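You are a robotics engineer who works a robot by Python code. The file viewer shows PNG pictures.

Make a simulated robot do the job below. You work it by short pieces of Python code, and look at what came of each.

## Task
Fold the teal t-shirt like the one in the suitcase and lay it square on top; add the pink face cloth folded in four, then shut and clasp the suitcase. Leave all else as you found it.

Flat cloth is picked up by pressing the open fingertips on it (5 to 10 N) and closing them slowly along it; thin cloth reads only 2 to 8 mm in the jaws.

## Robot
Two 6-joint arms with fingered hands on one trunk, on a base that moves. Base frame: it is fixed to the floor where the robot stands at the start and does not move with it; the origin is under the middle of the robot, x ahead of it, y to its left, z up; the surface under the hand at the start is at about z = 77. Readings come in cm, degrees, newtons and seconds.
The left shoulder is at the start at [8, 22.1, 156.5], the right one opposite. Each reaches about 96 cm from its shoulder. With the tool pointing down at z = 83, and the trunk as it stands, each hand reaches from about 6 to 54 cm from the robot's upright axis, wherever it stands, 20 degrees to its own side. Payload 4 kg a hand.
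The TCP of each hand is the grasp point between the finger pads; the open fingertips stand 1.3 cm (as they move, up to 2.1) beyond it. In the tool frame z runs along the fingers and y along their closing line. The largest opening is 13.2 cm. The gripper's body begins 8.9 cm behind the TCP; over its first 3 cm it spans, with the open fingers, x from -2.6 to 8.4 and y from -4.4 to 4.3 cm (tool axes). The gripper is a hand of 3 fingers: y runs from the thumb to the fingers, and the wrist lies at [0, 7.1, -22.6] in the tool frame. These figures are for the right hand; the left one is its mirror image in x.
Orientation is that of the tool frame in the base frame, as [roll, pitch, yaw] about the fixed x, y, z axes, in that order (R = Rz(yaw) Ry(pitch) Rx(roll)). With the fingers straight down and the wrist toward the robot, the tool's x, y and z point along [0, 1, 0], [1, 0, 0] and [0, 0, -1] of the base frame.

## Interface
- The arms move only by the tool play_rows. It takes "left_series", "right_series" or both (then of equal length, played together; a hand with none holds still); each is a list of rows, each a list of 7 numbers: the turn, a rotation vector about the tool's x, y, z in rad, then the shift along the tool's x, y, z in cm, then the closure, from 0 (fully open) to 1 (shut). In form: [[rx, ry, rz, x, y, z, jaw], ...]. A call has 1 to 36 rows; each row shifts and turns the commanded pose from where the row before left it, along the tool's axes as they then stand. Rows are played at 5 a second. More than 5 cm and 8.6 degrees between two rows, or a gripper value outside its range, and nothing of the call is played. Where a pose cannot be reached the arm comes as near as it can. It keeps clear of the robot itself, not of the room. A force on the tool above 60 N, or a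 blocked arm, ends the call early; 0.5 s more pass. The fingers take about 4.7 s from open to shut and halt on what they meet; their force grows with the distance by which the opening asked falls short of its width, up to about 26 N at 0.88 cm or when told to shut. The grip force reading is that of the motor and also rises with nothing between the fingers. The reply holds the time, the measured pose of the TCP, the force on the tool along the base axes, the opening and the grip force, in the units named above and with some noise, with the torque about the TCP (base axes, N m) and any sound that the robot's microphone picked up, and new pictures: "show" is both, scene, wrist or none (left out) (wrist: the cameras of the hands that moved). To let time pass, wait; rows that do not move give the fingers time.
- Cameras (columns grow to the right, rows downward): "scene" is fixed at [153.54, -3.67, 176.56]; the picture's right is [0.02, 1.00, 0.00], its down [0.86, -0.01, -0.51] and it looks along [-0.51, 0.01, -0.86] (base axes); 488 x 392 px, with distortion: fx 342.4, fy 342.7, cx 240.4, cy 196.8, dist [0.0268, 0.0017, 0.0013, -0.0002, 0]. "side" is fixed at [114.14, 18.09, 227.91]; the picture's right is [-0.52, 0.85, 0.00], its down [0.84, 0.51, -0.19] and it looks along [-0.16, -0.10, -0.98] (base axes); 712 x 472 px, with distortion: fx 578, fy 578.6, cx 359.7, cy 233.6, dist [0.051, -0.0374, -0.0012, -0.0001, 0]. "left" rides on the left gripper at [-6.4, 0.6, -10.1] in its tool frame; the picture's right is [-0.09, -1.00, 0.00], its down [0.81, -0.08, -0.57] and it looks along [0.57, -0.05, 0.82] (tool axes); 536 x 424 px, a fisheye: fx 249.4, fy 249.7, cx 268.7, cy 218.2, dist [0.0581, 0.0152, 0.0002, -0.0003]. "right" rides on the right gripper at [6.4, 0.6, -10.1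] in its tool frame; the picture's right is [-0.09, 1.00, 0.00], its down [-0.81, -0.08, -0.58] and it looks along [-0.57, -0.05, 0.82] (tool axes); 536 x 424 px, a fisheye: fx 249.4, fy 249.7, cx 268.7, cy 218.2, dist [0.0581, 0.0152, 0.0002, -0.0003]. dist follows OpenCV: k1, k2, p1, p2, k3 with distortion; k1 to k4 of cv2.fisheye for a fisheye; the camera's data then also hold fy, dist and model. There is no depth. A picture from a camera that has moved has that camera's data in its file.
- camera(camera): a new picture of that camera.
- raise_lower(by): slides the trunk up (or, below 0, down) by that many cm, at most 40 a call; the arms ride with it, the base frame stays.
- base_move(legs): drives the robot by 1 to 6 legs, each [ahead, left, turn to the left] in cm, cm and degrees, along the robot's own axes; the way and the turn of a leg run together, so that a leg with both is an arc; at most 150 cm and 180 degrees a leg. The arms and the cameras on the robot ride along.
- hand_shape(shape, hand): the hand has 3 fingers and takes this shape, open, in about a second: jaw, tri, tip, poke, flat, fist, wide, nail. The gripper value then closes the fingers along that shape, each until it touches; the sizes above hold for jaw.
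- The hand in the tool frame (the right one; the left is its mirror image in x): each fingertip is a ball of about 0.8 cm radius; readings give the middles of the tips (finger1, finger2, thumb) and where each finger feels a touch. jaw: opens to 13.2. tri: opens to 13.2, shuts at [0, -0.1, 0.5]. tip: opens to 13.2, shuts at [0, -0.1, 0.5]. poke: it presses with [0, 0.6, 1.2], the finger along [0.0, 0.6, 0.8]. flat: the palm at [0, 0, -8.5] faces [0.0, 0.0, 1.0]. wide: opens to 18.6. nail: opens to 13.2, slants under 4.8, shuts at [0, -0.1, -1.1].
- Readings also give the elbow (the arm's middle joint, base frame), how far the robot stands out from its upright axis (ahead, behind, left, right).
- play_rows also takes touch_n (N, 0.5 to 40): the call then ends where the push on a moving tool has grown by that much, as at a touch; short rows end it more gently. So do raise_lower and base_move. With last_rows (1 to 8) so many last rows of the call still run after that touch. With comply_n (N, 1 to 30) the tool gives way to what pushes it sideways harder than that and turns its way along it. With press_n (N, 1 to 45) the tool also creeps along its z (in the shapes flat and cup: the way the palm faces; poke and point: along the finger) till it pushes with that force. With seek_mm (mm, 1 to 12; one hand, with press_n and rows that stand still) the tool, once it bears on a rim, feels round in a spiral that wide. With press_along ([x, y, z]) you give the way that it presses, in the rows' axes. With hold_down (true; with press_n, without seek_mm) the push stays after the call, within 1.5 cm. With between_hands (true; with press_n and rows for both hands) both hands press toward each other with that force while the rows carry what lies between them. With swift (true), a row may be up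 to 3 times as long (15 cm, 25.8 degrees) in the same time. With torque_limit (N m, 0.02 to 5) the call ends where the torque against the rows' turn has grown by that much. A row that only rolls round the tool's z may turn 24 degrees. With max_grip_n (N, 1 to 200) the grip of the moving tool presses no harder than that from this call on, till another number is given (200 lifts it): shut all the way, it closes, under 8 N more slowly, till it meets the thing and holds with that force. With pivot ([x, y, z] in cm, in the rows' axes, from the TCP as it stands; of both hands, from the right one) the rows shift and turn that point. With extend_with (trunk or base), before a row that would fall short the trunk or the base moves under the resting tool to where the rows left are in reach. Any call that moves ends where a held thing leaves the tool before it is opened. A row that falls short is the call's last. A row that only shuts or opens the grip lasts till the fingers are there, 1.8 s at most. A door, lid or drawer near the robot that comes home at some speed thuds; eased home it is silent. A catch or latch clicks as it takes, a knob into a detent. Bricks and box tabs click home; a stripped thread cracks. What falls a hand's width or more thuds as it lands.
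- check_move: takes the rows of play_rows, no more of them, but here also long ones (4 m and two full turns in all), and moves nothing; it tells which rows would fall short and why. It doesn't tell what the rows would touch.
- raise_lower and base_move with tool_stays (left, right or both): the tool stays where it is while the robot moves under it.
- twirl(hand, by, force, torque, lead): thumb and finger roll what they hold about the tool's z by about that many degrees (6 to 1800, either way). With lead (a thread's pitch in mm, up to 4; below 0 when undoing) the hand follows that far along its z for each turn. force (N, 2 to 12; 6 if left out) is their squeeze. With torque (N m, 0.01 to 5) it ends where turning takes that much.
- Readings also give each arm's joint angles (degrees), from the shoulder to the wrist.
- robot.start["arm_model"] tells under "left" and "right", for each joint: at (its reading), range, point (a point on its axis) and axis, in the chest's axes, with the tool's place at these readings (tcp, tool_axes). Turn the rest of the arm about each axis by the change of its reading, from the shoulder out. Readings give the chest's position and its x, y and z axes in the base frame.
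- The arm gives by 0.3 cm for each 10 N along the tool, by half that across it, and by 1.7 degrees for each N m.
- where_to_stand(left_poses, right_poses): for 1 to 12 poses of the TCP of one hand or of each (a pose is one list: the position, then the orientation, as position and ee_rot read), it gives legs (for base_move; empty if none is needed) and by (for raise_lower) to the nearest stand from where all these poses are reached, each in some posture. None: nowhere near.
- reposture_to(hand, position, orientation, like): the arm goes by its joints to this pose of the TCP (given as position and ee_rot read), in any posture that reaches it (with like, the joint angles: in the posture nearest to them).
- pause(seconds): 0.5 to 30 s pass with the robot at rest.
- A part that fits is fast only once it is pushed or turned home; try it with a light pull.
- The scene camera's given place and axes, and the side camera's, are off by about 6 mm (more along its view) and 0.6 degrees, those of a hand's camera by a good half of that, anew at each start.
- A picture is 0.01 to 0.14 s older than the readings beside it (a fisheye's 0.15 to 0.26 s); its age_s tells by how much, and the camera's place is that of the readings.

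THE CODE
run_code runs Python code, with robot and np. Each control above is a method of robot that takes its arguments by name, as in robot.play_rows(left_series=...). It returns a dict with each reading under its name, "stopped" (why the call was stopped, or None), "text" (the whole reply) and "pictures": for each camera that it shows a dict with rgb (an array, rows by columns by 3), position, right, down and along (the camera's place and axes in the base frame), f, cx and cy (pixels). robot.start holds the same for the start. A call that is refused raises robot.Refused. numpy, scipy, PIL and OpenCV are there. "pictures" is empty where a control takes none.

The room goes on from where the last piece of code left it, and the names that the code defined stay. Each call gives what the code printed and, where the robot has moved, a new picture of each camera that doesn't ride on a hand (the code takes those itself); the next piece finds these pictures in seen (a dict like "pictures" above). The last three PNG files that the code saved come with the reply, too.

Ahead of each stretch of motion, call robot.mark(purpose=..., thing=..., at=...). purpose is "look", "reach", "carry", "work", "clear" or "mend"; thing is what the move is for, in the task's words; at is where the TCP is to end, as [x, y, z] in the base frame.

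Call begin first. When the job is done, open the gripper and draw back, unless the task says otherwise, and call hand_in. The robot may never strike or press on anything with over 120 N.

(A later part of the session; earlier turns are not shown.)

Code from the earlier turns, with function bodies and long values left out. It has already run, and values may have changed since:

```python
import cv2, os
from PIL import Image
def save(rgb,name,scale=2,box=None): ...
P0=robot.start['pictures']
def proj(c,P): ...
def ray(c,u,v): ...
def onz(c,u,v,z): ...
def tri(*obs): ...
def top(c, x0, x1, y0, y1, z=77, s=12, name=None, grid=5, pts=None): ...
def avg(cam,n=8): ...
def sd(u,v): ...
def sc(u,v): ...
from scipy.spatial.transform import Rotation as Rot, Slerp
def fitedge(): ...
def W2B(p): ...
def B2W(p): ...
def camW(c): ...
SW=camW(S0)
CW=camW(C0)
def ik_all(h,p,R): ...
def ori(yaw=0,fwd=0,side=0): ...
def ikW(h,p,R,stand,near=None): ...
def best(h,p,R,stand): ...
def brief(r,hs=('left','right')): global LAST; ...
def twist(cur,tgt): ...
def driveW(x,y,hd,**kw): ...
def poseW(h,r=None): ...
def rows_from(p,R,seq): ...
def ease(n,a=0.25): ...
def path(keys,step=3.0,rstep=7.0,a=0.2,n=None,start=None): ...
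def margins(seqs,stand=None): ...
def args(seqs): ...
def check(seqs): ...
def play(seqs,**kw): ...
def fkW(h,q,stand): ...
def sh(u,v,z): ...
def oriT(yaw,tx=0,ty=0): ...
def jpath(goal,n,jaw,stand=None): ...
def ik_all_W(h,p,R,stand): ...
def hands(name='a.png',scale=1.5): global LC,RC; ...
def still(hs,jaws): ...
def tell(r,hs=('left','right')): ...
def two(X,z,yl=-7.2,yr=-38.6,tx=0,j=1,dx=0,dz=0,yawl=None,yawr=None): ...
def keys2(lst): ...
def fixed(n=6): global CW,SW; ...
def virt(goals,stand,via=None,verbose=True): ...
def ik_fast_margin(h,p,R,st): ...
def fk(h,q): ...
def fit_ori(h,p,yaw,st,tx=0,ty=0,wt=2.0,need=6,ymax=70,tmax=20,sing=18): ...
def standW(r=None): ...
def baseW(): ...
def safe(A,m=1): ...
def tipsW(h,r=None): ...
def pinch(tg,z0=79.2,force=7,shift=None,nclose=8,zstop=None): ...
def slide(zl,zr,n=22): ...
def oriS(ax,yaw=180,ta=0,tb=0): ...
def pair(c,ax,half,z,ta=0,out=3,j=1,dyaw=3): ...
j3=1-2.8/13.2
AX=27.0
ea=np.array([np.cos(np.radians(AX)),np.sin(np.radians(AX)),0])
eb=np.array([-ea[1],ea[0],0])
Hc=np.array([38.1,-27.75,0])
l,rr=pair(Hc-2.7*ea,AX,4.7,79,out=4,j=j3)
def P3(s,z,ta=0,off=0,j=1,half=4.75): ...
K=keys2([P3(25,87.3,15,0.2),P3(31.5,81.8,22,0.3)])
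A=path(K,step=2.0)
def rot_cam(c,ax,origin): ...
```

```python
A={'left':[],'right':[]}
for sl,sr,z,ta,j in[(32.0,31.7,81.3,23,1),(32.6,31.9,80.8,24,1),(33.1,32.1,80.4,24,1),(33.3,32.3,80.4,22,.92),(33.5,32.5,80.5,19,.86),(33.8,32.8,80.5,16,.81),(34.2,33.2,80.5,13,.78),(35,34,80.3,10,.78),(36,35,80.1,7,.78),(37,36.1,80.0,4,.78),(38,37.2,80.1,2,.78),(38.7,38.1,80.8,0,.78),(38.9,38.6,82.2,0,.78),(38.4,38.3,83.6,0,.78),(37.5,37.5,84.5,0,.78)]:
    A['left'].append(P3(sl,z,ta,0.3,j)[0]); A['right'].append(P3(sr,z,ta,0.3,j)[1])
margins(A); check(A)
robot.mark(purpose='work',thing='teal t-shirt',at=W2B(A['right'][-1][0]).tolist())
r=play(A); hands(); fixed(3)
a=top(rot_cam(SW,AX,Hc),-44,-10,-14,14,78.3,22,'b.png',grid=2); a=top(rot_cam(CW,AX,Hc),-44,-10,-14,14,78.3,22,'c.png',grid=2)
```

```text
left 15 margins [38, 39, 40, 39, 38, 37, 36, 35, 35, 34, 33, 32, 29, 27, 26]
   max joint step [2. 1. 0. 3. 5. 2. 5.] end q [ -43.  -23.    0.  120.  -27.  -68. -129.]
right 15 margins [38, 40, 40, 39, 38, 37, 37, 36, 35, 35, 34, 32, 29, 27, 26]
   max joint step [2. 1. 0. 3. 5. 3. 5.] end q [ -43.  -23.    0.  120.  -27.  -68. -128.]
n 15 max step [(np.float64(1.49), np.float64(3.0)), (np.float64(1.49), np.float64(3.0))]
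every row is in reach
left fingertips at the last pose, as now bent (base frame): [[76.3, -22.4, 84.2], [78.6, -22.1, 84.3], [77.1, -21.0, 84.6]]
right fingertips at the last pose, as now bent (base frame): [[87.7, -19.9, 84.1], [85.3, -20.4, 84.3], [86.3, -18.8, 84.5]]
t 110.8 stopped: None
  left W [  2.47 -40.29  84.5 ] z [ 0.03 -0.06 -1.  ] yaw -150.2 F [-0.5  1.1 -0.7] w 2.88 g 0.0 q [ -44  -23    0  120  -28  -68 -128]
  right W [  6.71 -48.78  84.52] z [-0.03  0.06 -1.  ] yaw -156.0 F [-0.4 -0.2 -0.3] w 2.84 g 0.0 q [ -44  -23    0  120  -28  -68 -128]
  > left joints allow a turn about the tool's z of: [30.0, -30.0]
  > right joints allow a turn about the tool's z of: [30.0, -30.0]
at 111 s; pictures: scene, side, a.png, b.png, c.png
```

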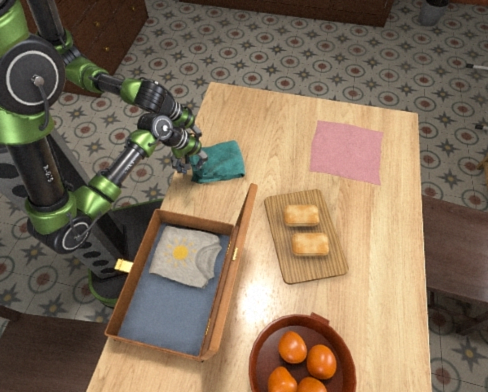

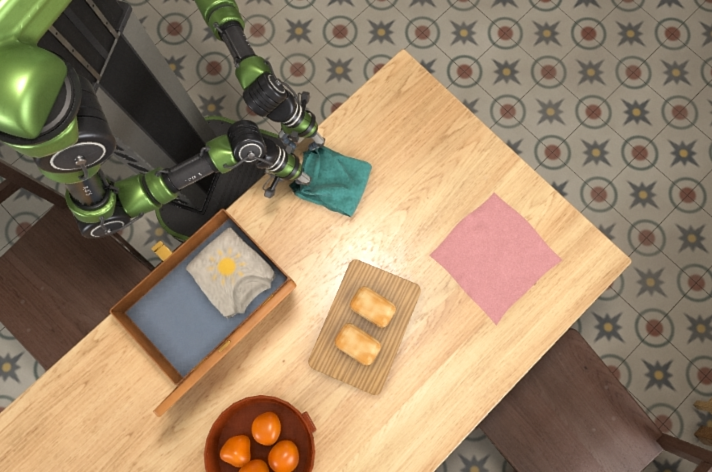

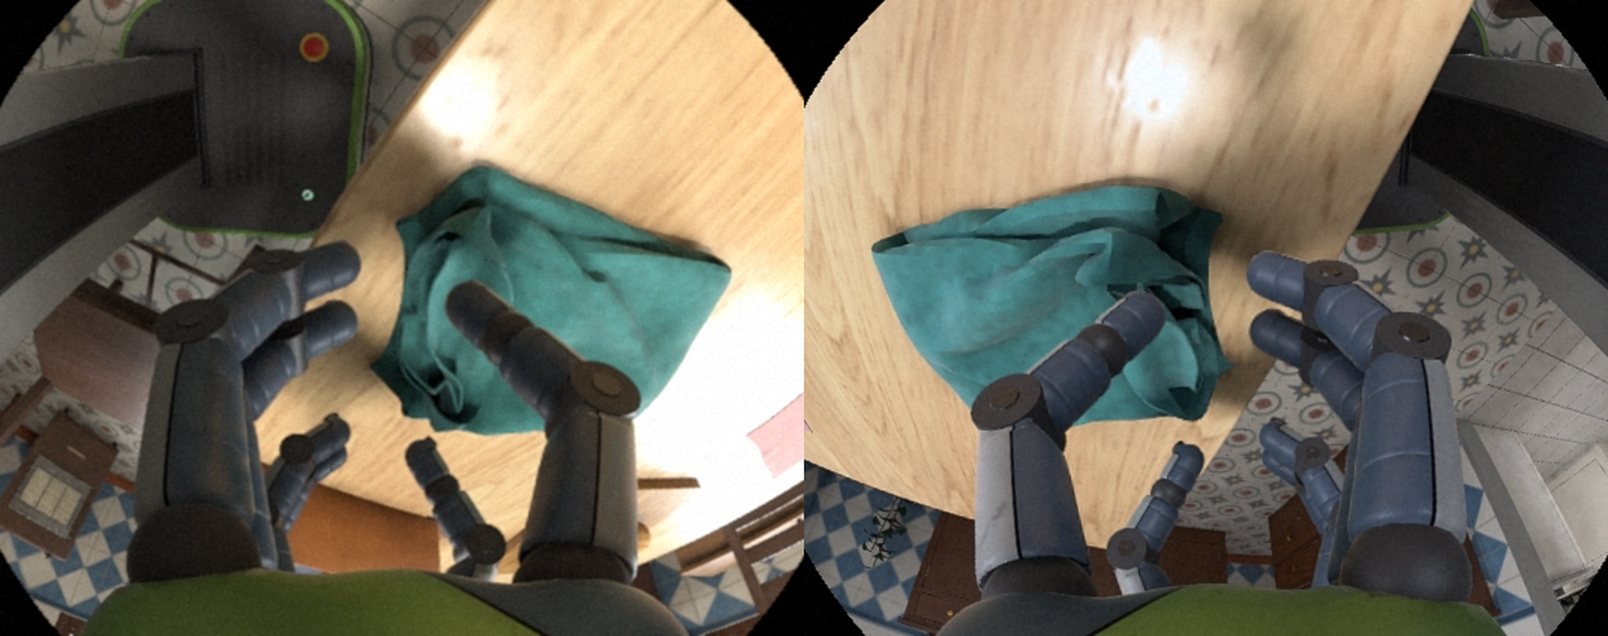

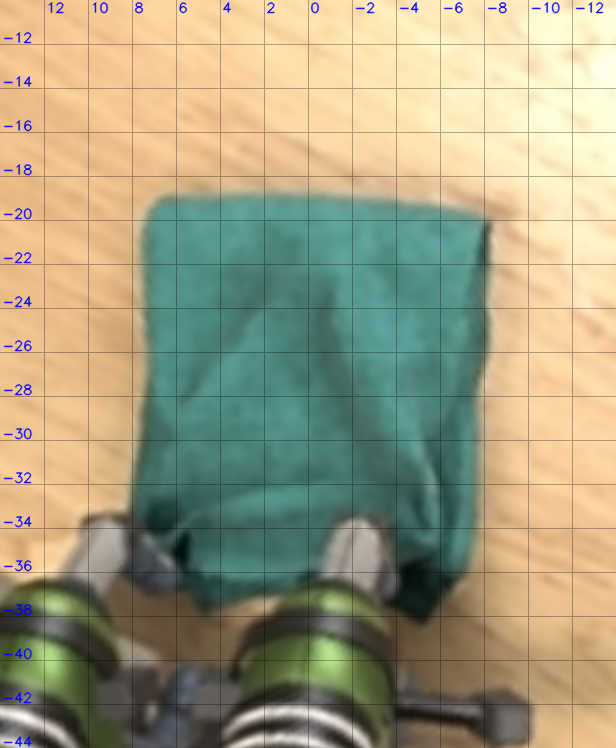

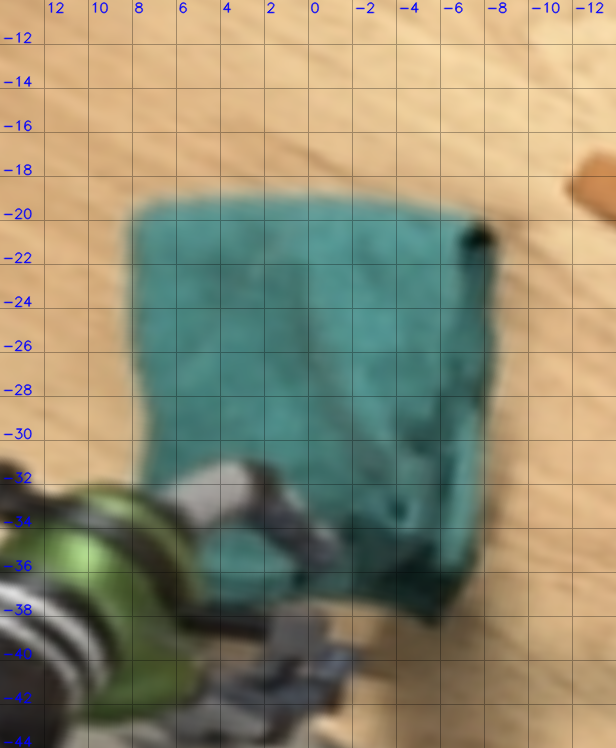

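```python
LC=camW(avg('left',4)); RC=camW(avg('right',4))
save(LC['rgb'],'a.png',5,(235,100,495,300)); save(RC['rgb'],'b.png',5,(35,110,295,295))
a=top(rot_cam(LC,AX,Hc),-42,-16,-11,11,78.5,28); b=top(rot_cam(RC,AX,Hc),-42,-16,-11,11,78.5,28)
top(rot_cam(LC,AX,Hc),-42,-16,-11,11,78.5,28,'l.png',grid=2); top(rot_cam(RC,AX,Hc),-42,-16,-11,11,78.5,28,'r.png',grid=2)
Image.fromarray(np.hstack([np.array(Image.open('l.png')),np.array(Image.open('r.png'))])).save('c.png'); os.remove('l.png'); os.remove('r.png')
```

```text
at 111 s; pictures: a.png, b.png, c.png
```

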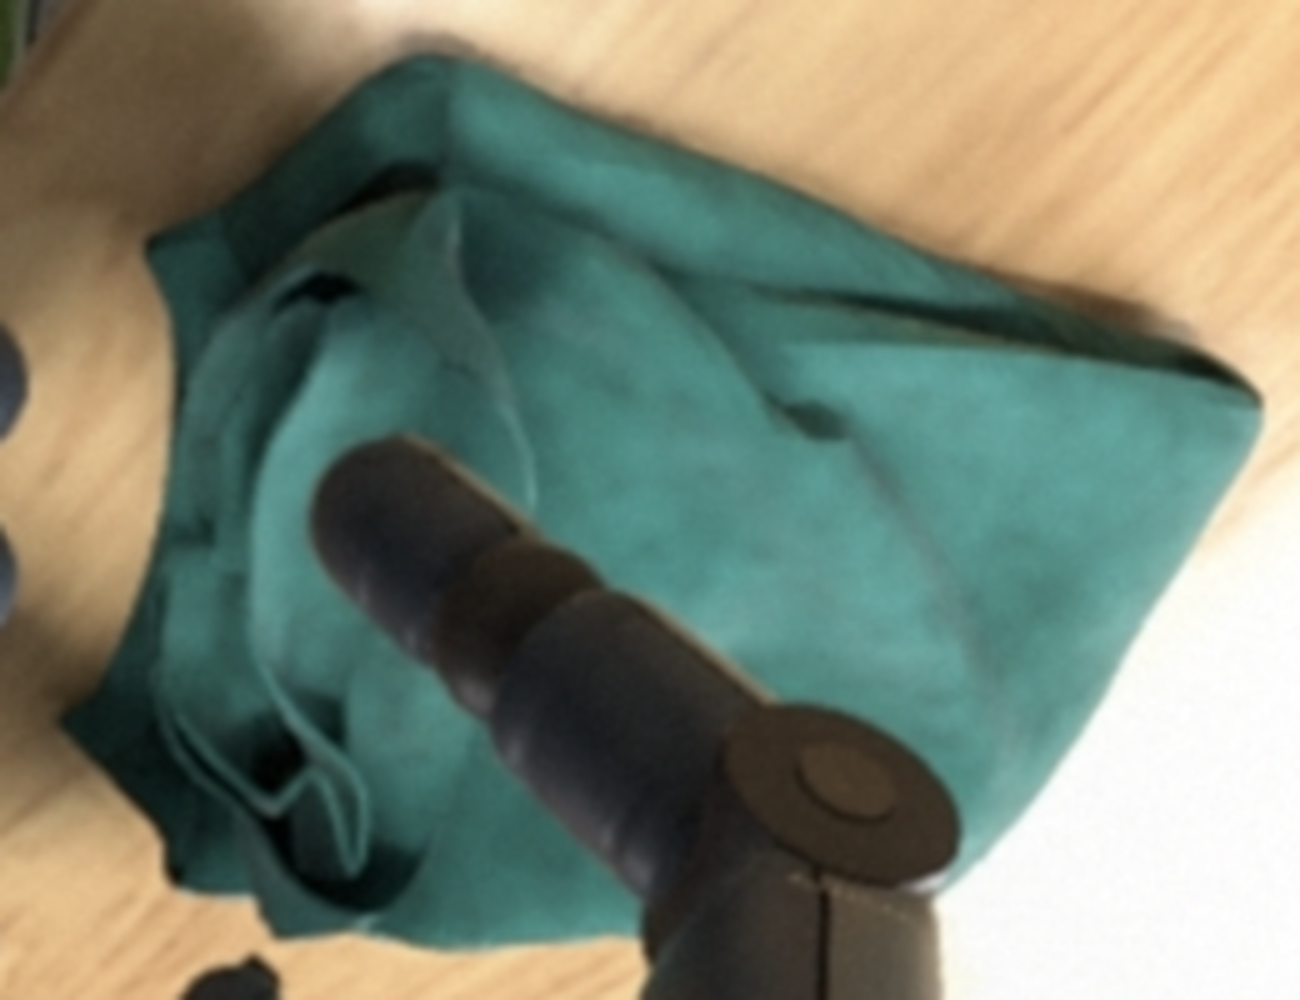

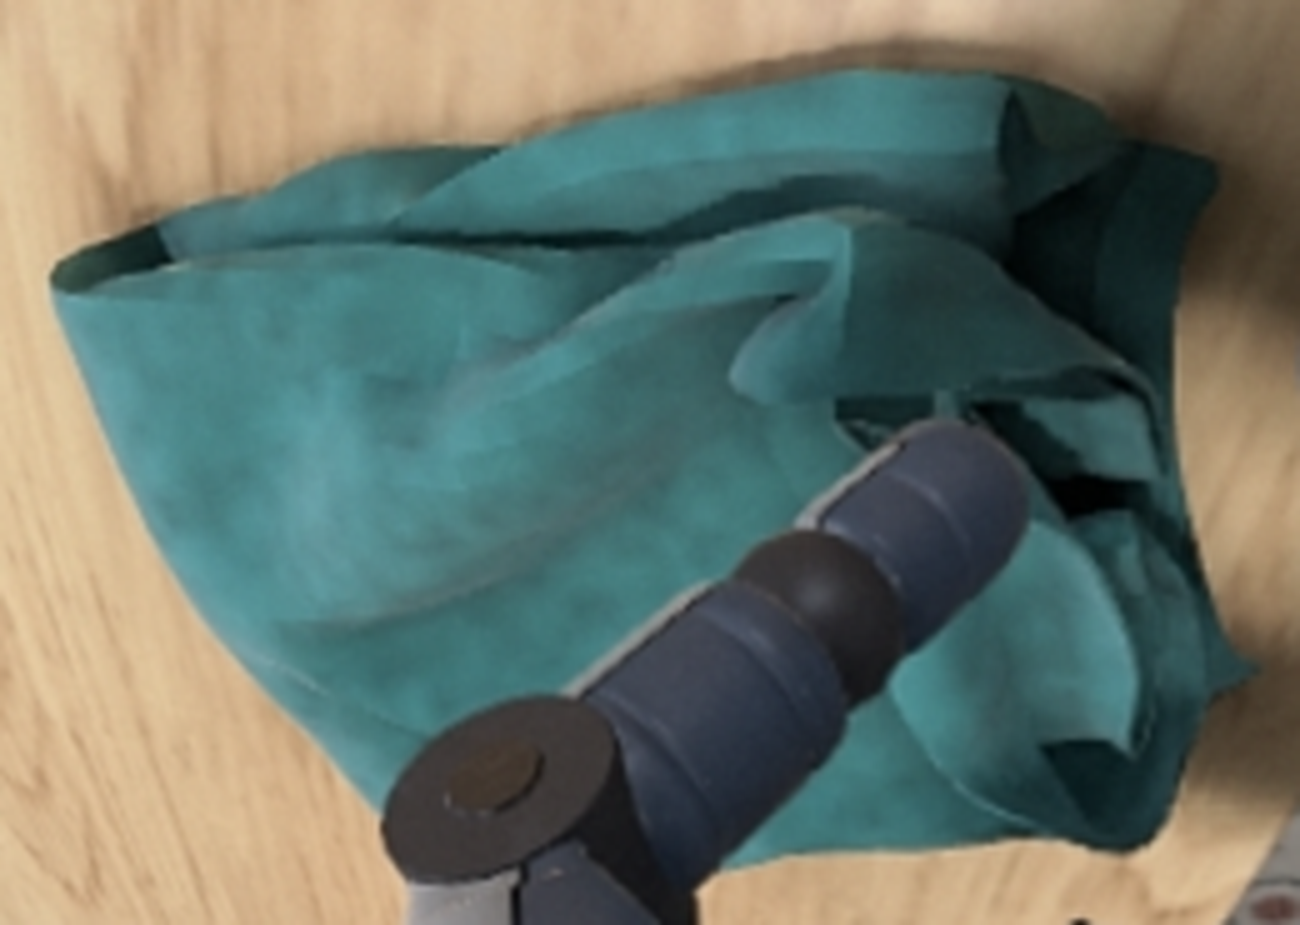

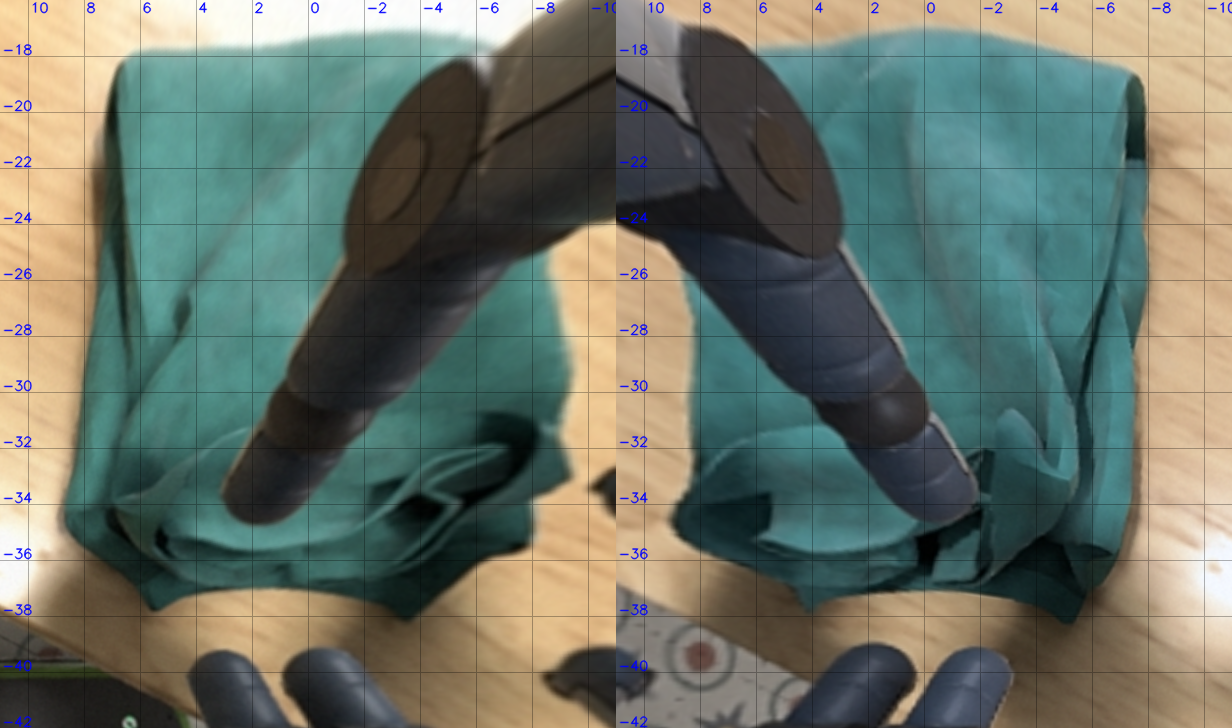

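```python
# finger joints of the closed hand, from an earlier right-camera picture (tool frame)
camT=dict(P0['right']); camT.update(position=np.array([6.4,0.6,-10.1]),right=np.array([-0.093,0.9957,0]),down=np.array([-0.8146,-0.0753,-0.575]),along=np.array([-0.5725,-0.0543,0.8181]))
for n,(u,v),x in(('PIP',(1382,328),2.1),('DIP',(1292,274),2.0),('thumb knuckle',(1028,392),0.9)):
    d=ray(camT,u/1.5-536,v/1.5); print(n,(camT['position']+d*(x-6.4)/d[0]).round(1))
S4=(-28.5,-62.5,-6,151)
def pair2(c,ax,half,z,ta=0,out=4,j=1,dl=3,dr=8):
    a=np.radians(ax); b=np.array([-np.sin(a),np.cos(a),0]); c=np.array([c[0],c[1],z],float)
    return (c+half*b,oriS(ax,180+dl,ta,-out),j),(c-half*b,oriS(ax,180-dr,ta,out),j)
for X,z,ta in((22.5,107,0),(22.5,99,0),(14,91,-8),(5.5,82,-15),(5.5,82,-25)):
    l,rr=pair2((X,-76.6),0,5.2,z,ta)
    print(X,z,best('left',l[0],l[1],S4)[0].round(),best('right',rr[0],rr[1],S4)[0].round()); virt({'left':[l[:2]],'right':[rr[:2]]},S4)
j4=1-2.1/13.2
def P4(s,z,ta=0,j=1,ds=0.2):
    l,rr=pair2(Hc-s*ea-0.45*eb,AX,5.2,z,ta,j=j,dr=6); return (l[0]+ds*ea,l[1],j),(rr[0]-ds*ea,rr[1],j)
K=keys2([P4(29,85.5,-3,j4),P4(20.25,83,-8,j4)])
A=path(K,step=3); margins(A)
robot.mark(purpose='reach',thing='folded teal t-shirt',at=W2B(P4(20.25,79)[1][0]).tolist())
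r=play(A); hands()
toS=lambda P:(np.asarray(P)-Hc)@Rot.from_euler('z',AX,degrees=True).as_matrix()
top(rot_cam(LC,AX,Hc),-30,-12,-11,11,78.5,28,'b.png',grid=2,pts=toS(tipsW('left'))); top(rot_cam(RC,AX,Hc),-30,-12,-11,11,78.5,28,'c.png',grid=2,pts=toS(tipsW('right')))
print(toS(tipsW('left')).round(1),toS(tipsW('right')).round(1))
```

```text
PIP [ 2.1  3.7 -4.4]
DIP [ 2.   2.3 -1.8]
thumb knuckle [ 0.9 -4.1 -4.3]
22.5 107 [ -34.   14.    0.  105.  -24.  -87. -141.] [ -10.    7.    0.  116.   -5.  -83. -167.]
    [28, 4] every row is in reach
22.5 99 [ -34.   11.    0.   96.  -24.  -75. -136.] [ -10.    2.    0.  107.   -5.  -70. -166.]
    [36, 5] every row is in reach
14 91 [ -39.    4.    0.   93.  -22.  -73. -129.] [ -11.   -7.    0.  105.   -5.  -66. -166.]
    [41, 6] every row is in reach
5.5 82 [ -45.   -1.    0.   84.  -20.  -66. -120.] [ -12.  -14.    0.   97.   -5.  -58. -164.]
    [48, 7] every row is in reach
5.5 82 [ -40.    4.    0.   78.  -10.  -70. -128.] [ -11.   -8.    0.   91.   -3.  -68. -167.]
    [44, 5] every row is in reach
left 7 margins [27, 29, 30, 26, 23, 21, 20]
   max joint step [4. 5. 0. 7. 3. 1. 5.] end q [ -24.    5.    0.   93.  -12.  -68. -151.]
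right 7 margins [27, 28, 31, 28, 25, 23, 22]
   max joint step [5. 5. 0. 7. 3. 1. 5.] end q [ -22.    3.    0.   95.  -13.  -69. -149.]
t 112.8 stopped: None
  left W [ 18.01 -32.61  82.99] z [-0.09 -0.13 -0.99] yaw -150.2 F [-0.4  1.2  0.1] w 2.08 g 0.1 q [ -24    4    0   94  -12  -68 -151]
  right W [ 22.48 -42.09  83.05] z [-0.16  0.   -0.99] yaw -158.8 F [-0.  -0.2  0.1] w 2.16 g 0.0 q [ -22    3    0   96  -13  -69 -149]
  > left joints allow a turn about the tool's z of: [10.0, -40.0]
  > right joints allow a turn about the tool's z of: [40.0, -20.0]
[[-22.2   5.8  82.5]
 [-22.1   3.4  82.7]
 [-18.1   4.9  82.3]] [[-22.5  -6.7  82.8]
 [-22.1  -4.3  82.9]
 [-18.5  -5.9  82.4]]
at 113 s; pictures: scene, side, a.png, b.png, c.png
```

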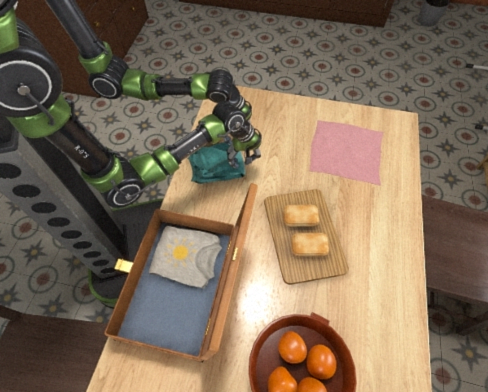

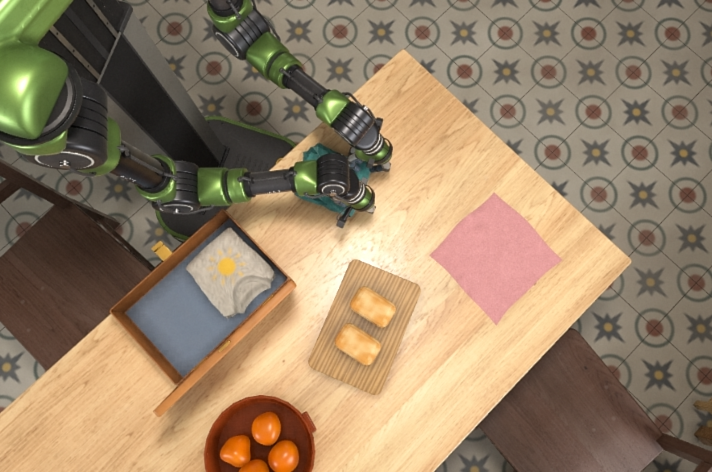

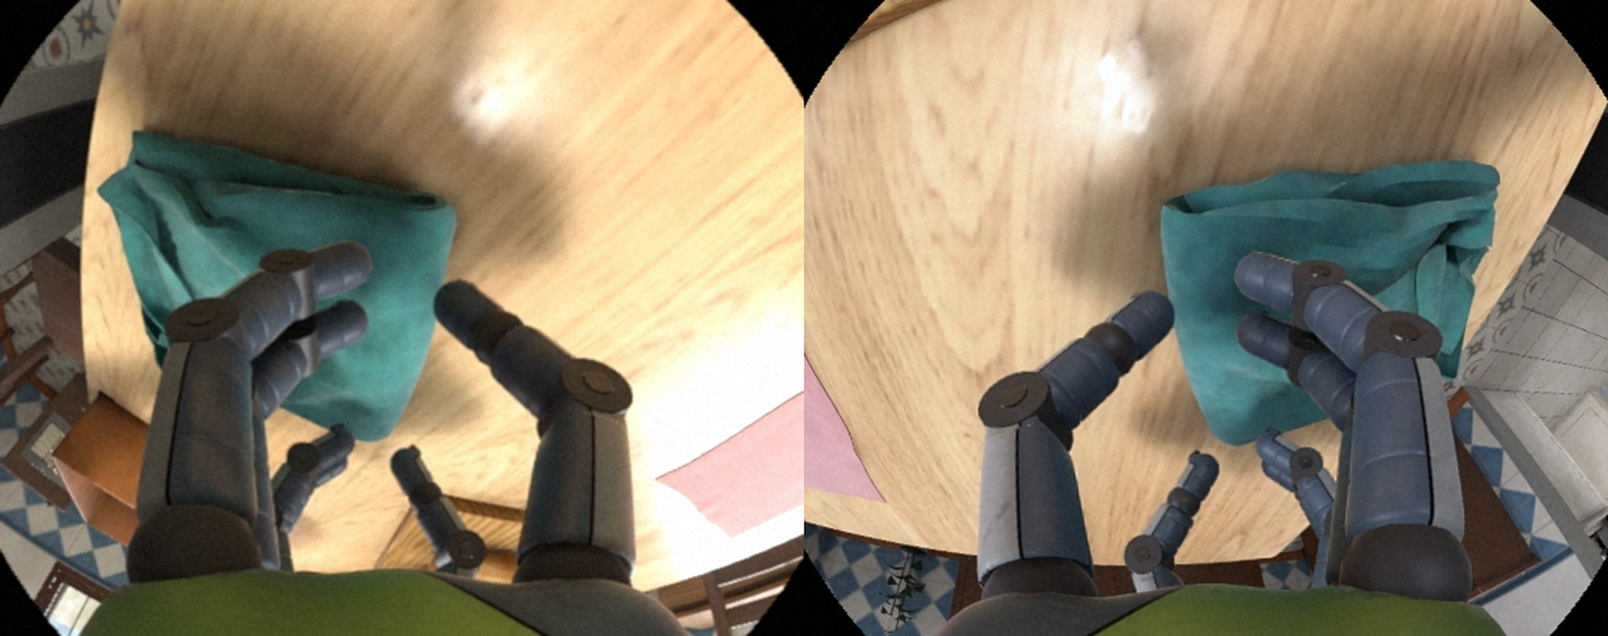

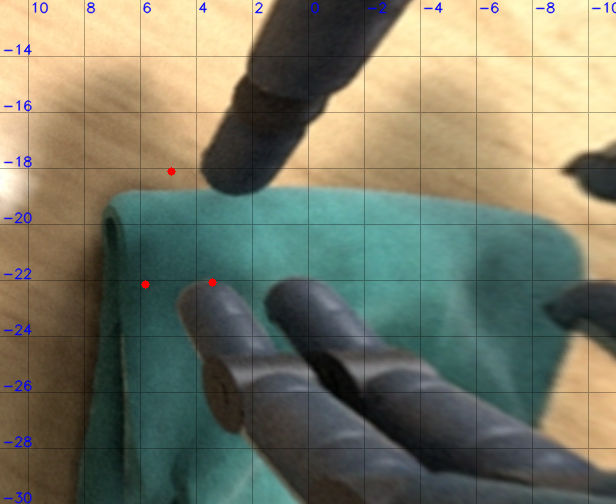

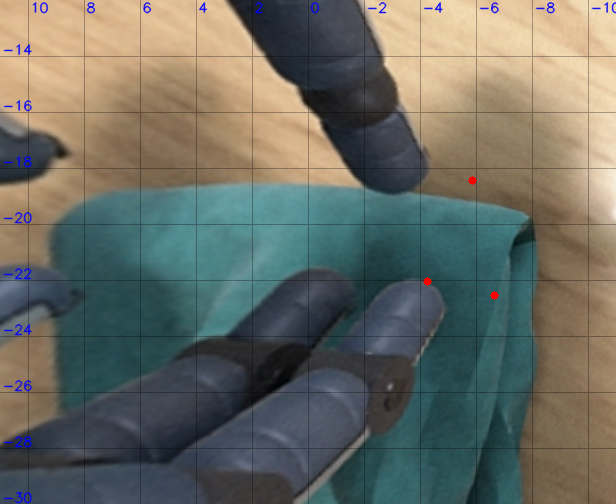

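```python
l,rr=P4(20.25,79,-8,j4); pl=l[0]-0.2*eb; pr=rr[0]+0.6*eb-0.1*ea
robot.mark(purpose='work',thing='folded teal t-shirt',at=W2B(pr).tolist())
r=pinch({'left':(pl[0],pl[1],l[1]),'right':(pr[0],pr[1],rr[1])},z0=80.3,shift={'left':0.4,'right':0.4},nclose=6)
hands()
```

```text
t 115.7 stopped: stopped in row 9 (right hand): the force on the tool changed by as much as was asked; the commanded pose now lies on the row's line, as far along as the tool got
  left W [ 18.15 -32.72  79.2 ] z [-0.09 -0.12 -0.99] yaw -150.6 F [-0.8  0.2  1.4] w 2.24 g 0.1 q [ -24    4    0   87  -13  -62 -149]
  right W [ 22.14 -41.5   79.26] z [-0.16 -0.   -0.99] yaw -158.3 F [ 0.5 -0.3  3. ] w 2.0 g 0.0 q [ -23    3    0   89  -14  -63 -147]
  > left joints allow a turn about the tool's z of: [10.0, -30.0]
  > right joints allow a turn about the tool's z of: [30.0, -20.0]
  > stopped in row 9 (right hand): the force on the tool changed by as much as was asked; the commanded pose now lies on the row's line, as far along as the tool got
t 119.2 stopped: None
  left W [ 17.85 -33.01  78.88] z [-0.09 -0.12 -0.99] yaw -150.6 F [-0.8 -0.2  6.4] w 1.12 g 26.0 q [ -24    4    0   87  -13  -62 -149]
  right W [ 21.79 -41.65  79.  ] z [-0.16  0.   -0.99] yaw -158.3 F [2.  0.2 7.1] w 1.04 g 25.5 q [ -23    3    0   89  -14  -63 -147]
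   left {'fingertips': [[-1.21, 0.98, 0.36], [1.24, 1.02, 0.39], [-0.04, -0.87, 0.05]]}
   right {'fingertips': [[1.2, 0.89, 0.28], [-1.17, 0.87, 0.3], [0.0, -0.67, 0.1]]}
at 119 s; pictures: scene, side, a.png
```

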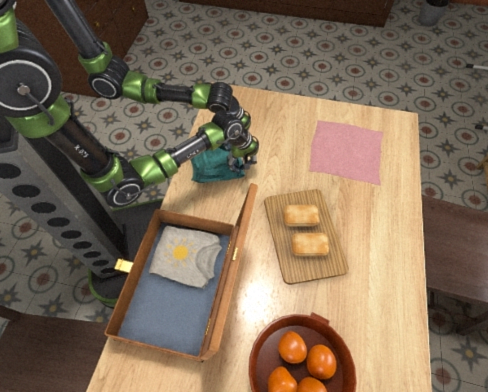

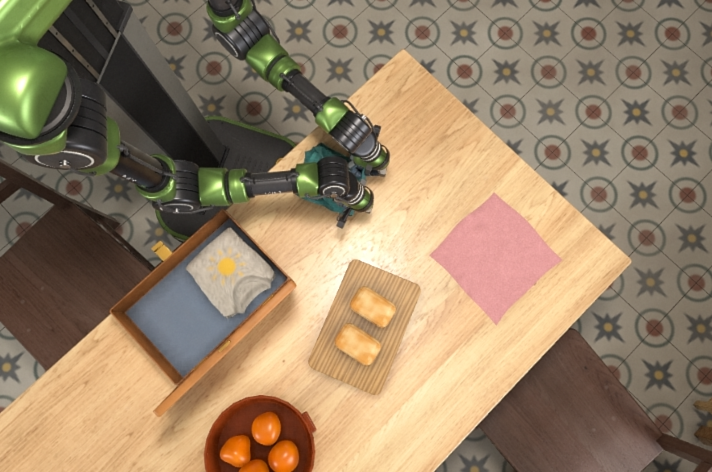

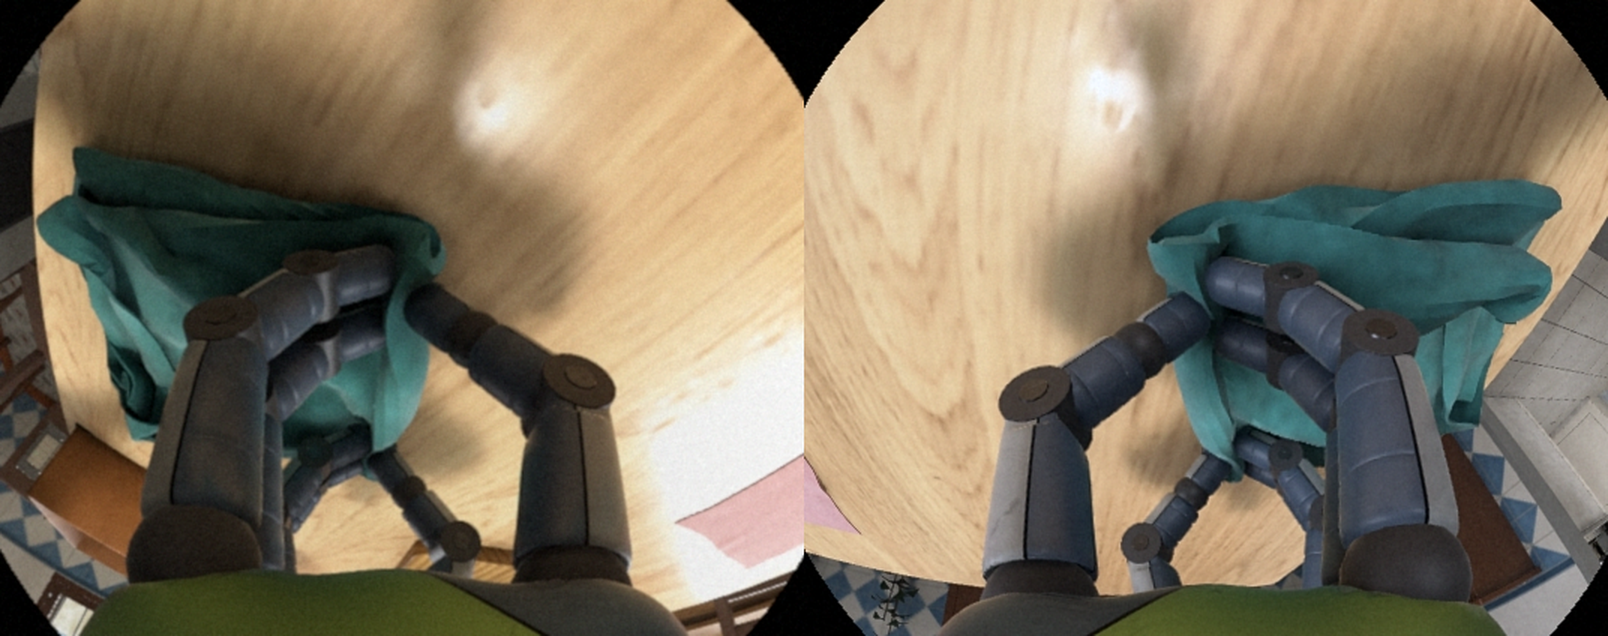

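```python
pl,Rl=poseW('left'); pr,Rr=poseW('right')
def upk(ds,z,ta):
    Ro=Rot.from_rotvec(-eb*np.radians(ta)).as_matrix()
    return (np.array([*(pl-ds*ea)[:2],z]),Ro@Rl,1),(np.array([*(pr-ds*ea)[:2],z]),Ro@Rr,1)
K=keys2([upk(0.5,83,2),upk(3,91,6),upk(5,98.8,8)])
A=path(K,step=2.2); margins(A)
robot.mark(purpose='carry',thing='folded teal t-shirt',at=W2B([6,-81.5,82.5]).tolist())
r=play(A)
if min(r['left_gripper_width'],r['right_gripper_width'])>0.5 and not r['stopped']:
    r=robot.raise_lower(by=9); brief(r)
hands(); fixed(3)
save(CW['rgb'],'b.png',8,(180,70,290,190)); save(SW['rgb'],'c.png',7,(270,100,420,240))
```

```text
left 11 margins [22, 22, 22, 22, 22, 22, 21, 21, 20, 20, 20]
   max joint step [1. 1. 0. 5. 1. 3. 1.] end q [ -30.   -1.    0.  126.  -17.  -88. -152.]
right 11 margins [25, 24, 24, 24, 24, 24, 24, 23, 22, 21, 19]
   max joint step [1. 1. 0. 5. 1. 3. 1.] end q [ -29.   -2.    0.  127.  -18.  -89. -150.]
t 122.0 stopped: None
  left W [ 13.33 -35.3   98.47] z [ 0.02 -0.06 -1.  ] yaw -150.6 F [ 0.2  0.  -0.8] w 1.12 g 26.1 q [ -30   -1    0  126  -18  -88 -152]
  right W [ 17.14 -43.93  98.57] z [-0.03  0.06 -1.  ] yaw -158.3 F [-0.7  0.9 -0.5] w 0.84 g 26.3 q [ -30   -3    0  127  -19  -89 -149]
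  > left joints allow a turn about the tool's z of: [20.0, -20.0]
  > right joints allow a turn about the tool's z of: [20.0, -20.0]
t 123.8 stopped: None
  left W [ 13.31 -35.28 107.45] z [ 0.02 -0.06 -1.  ] yaw -150.6 F [-0.  -0.3 -1.3] w 1.12 g 25.7 q [ -30   -1    0  126  -18  -88 -152]
  right W [ 17.1  -43.9  107.51] z [-0.03  0.06 -1.  ] yaw -158.3 F [-0.8  0.8 -0.3] w 0.84 g 25.9 q [ -30   -3    0  127  -19  -89 -149]
at 125 s; pictures: scene, side, a.png, b.png, c.png
```

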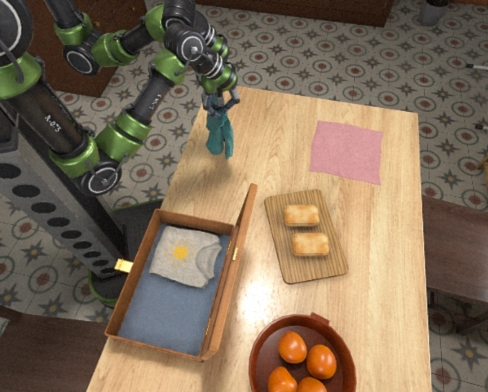

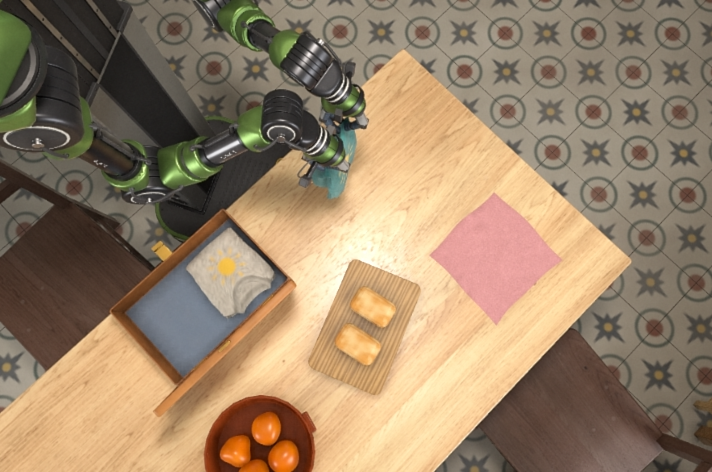

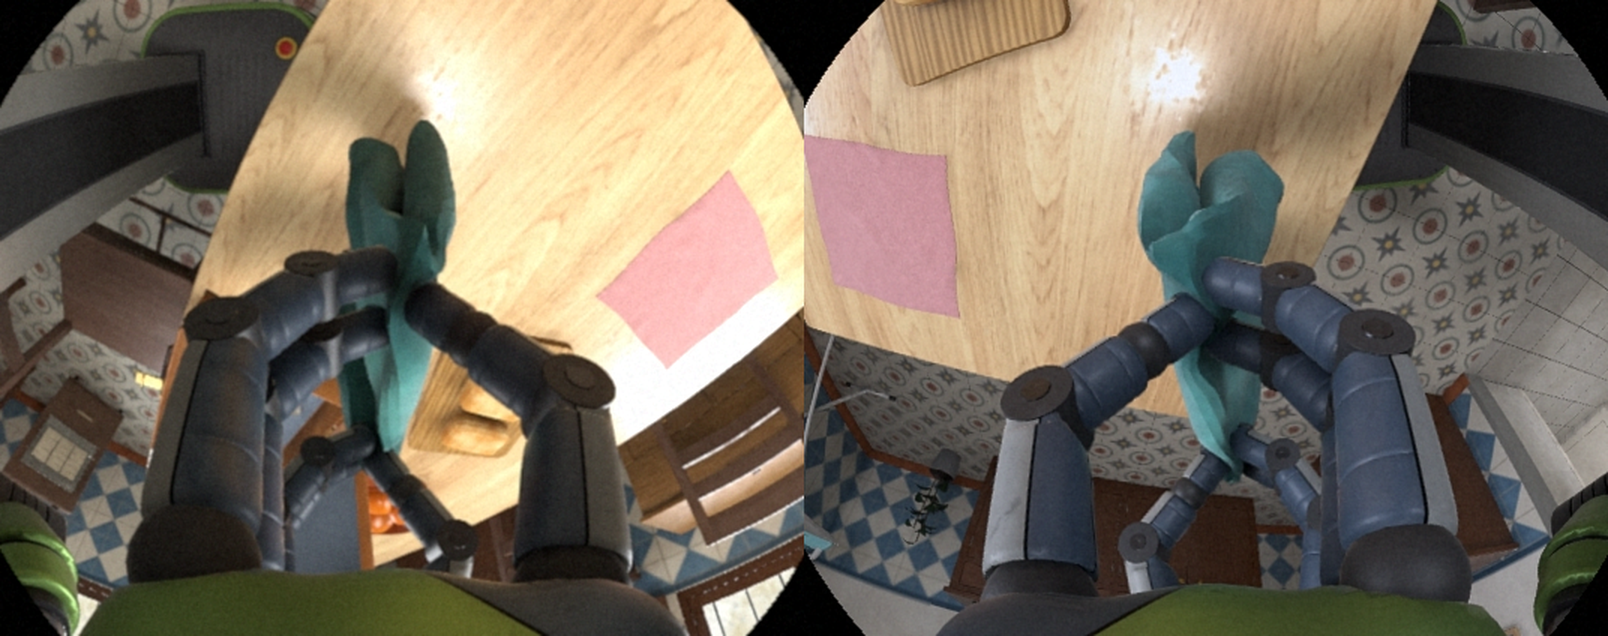

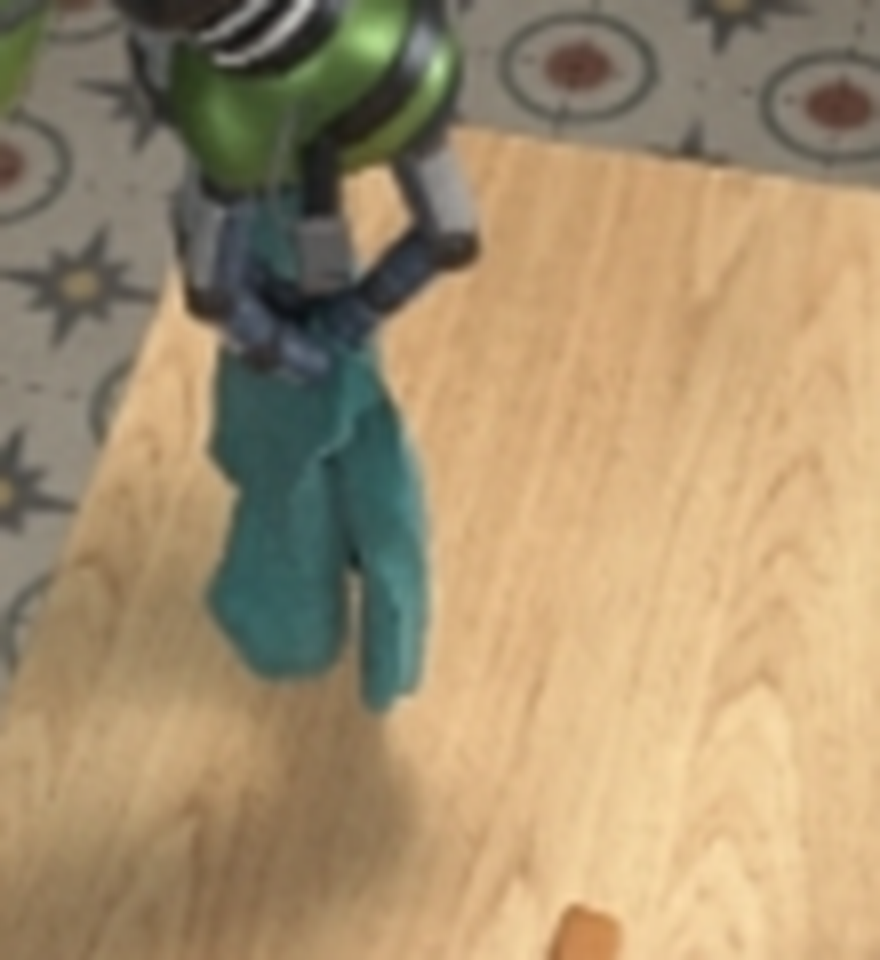

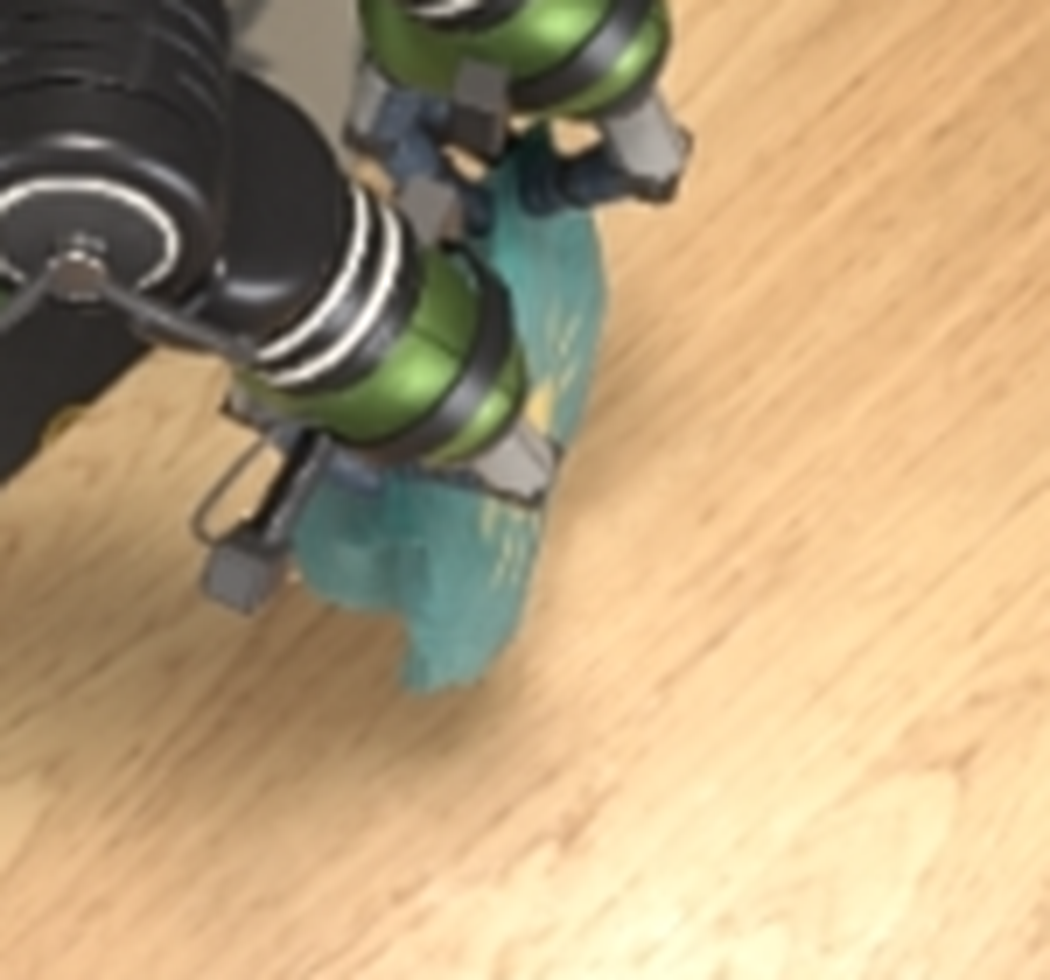

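```python
r=driveW(-29.0,-62.5,-6)
hands(); fixed(3)
top(RC,-6,34,-100,-60,79.3,22,'b.png',grid=2); save(CW['rgb'],'c.png',6,(120,110,280,300))
```

```text
leg [ -5.5  -2.4 -33.3]
t 126.8 stopped: None
  left W [ 15.51 -62.89 107.46] z [-0.01 -0.06 -1.  ] yaw 176.0 F [ 0.5  0.1 -1.2] w 1.12 g 26.0 q [ -30   -1    0  126  -18  -88 -152]
  right W [ 13.97 -72.16 107.54] z [ 0.01  0.07 -1.  ] yaw 168.4 F [-0.3  1.4 -0.1] w 0.8 g 25.8 q [ -30   -3    0  127  -19  -89 -149]
stand [-28.4 -62.3  -6.1 151.2]
at 129 s; pictures: scene, side, a.png, b.png, c.png
```

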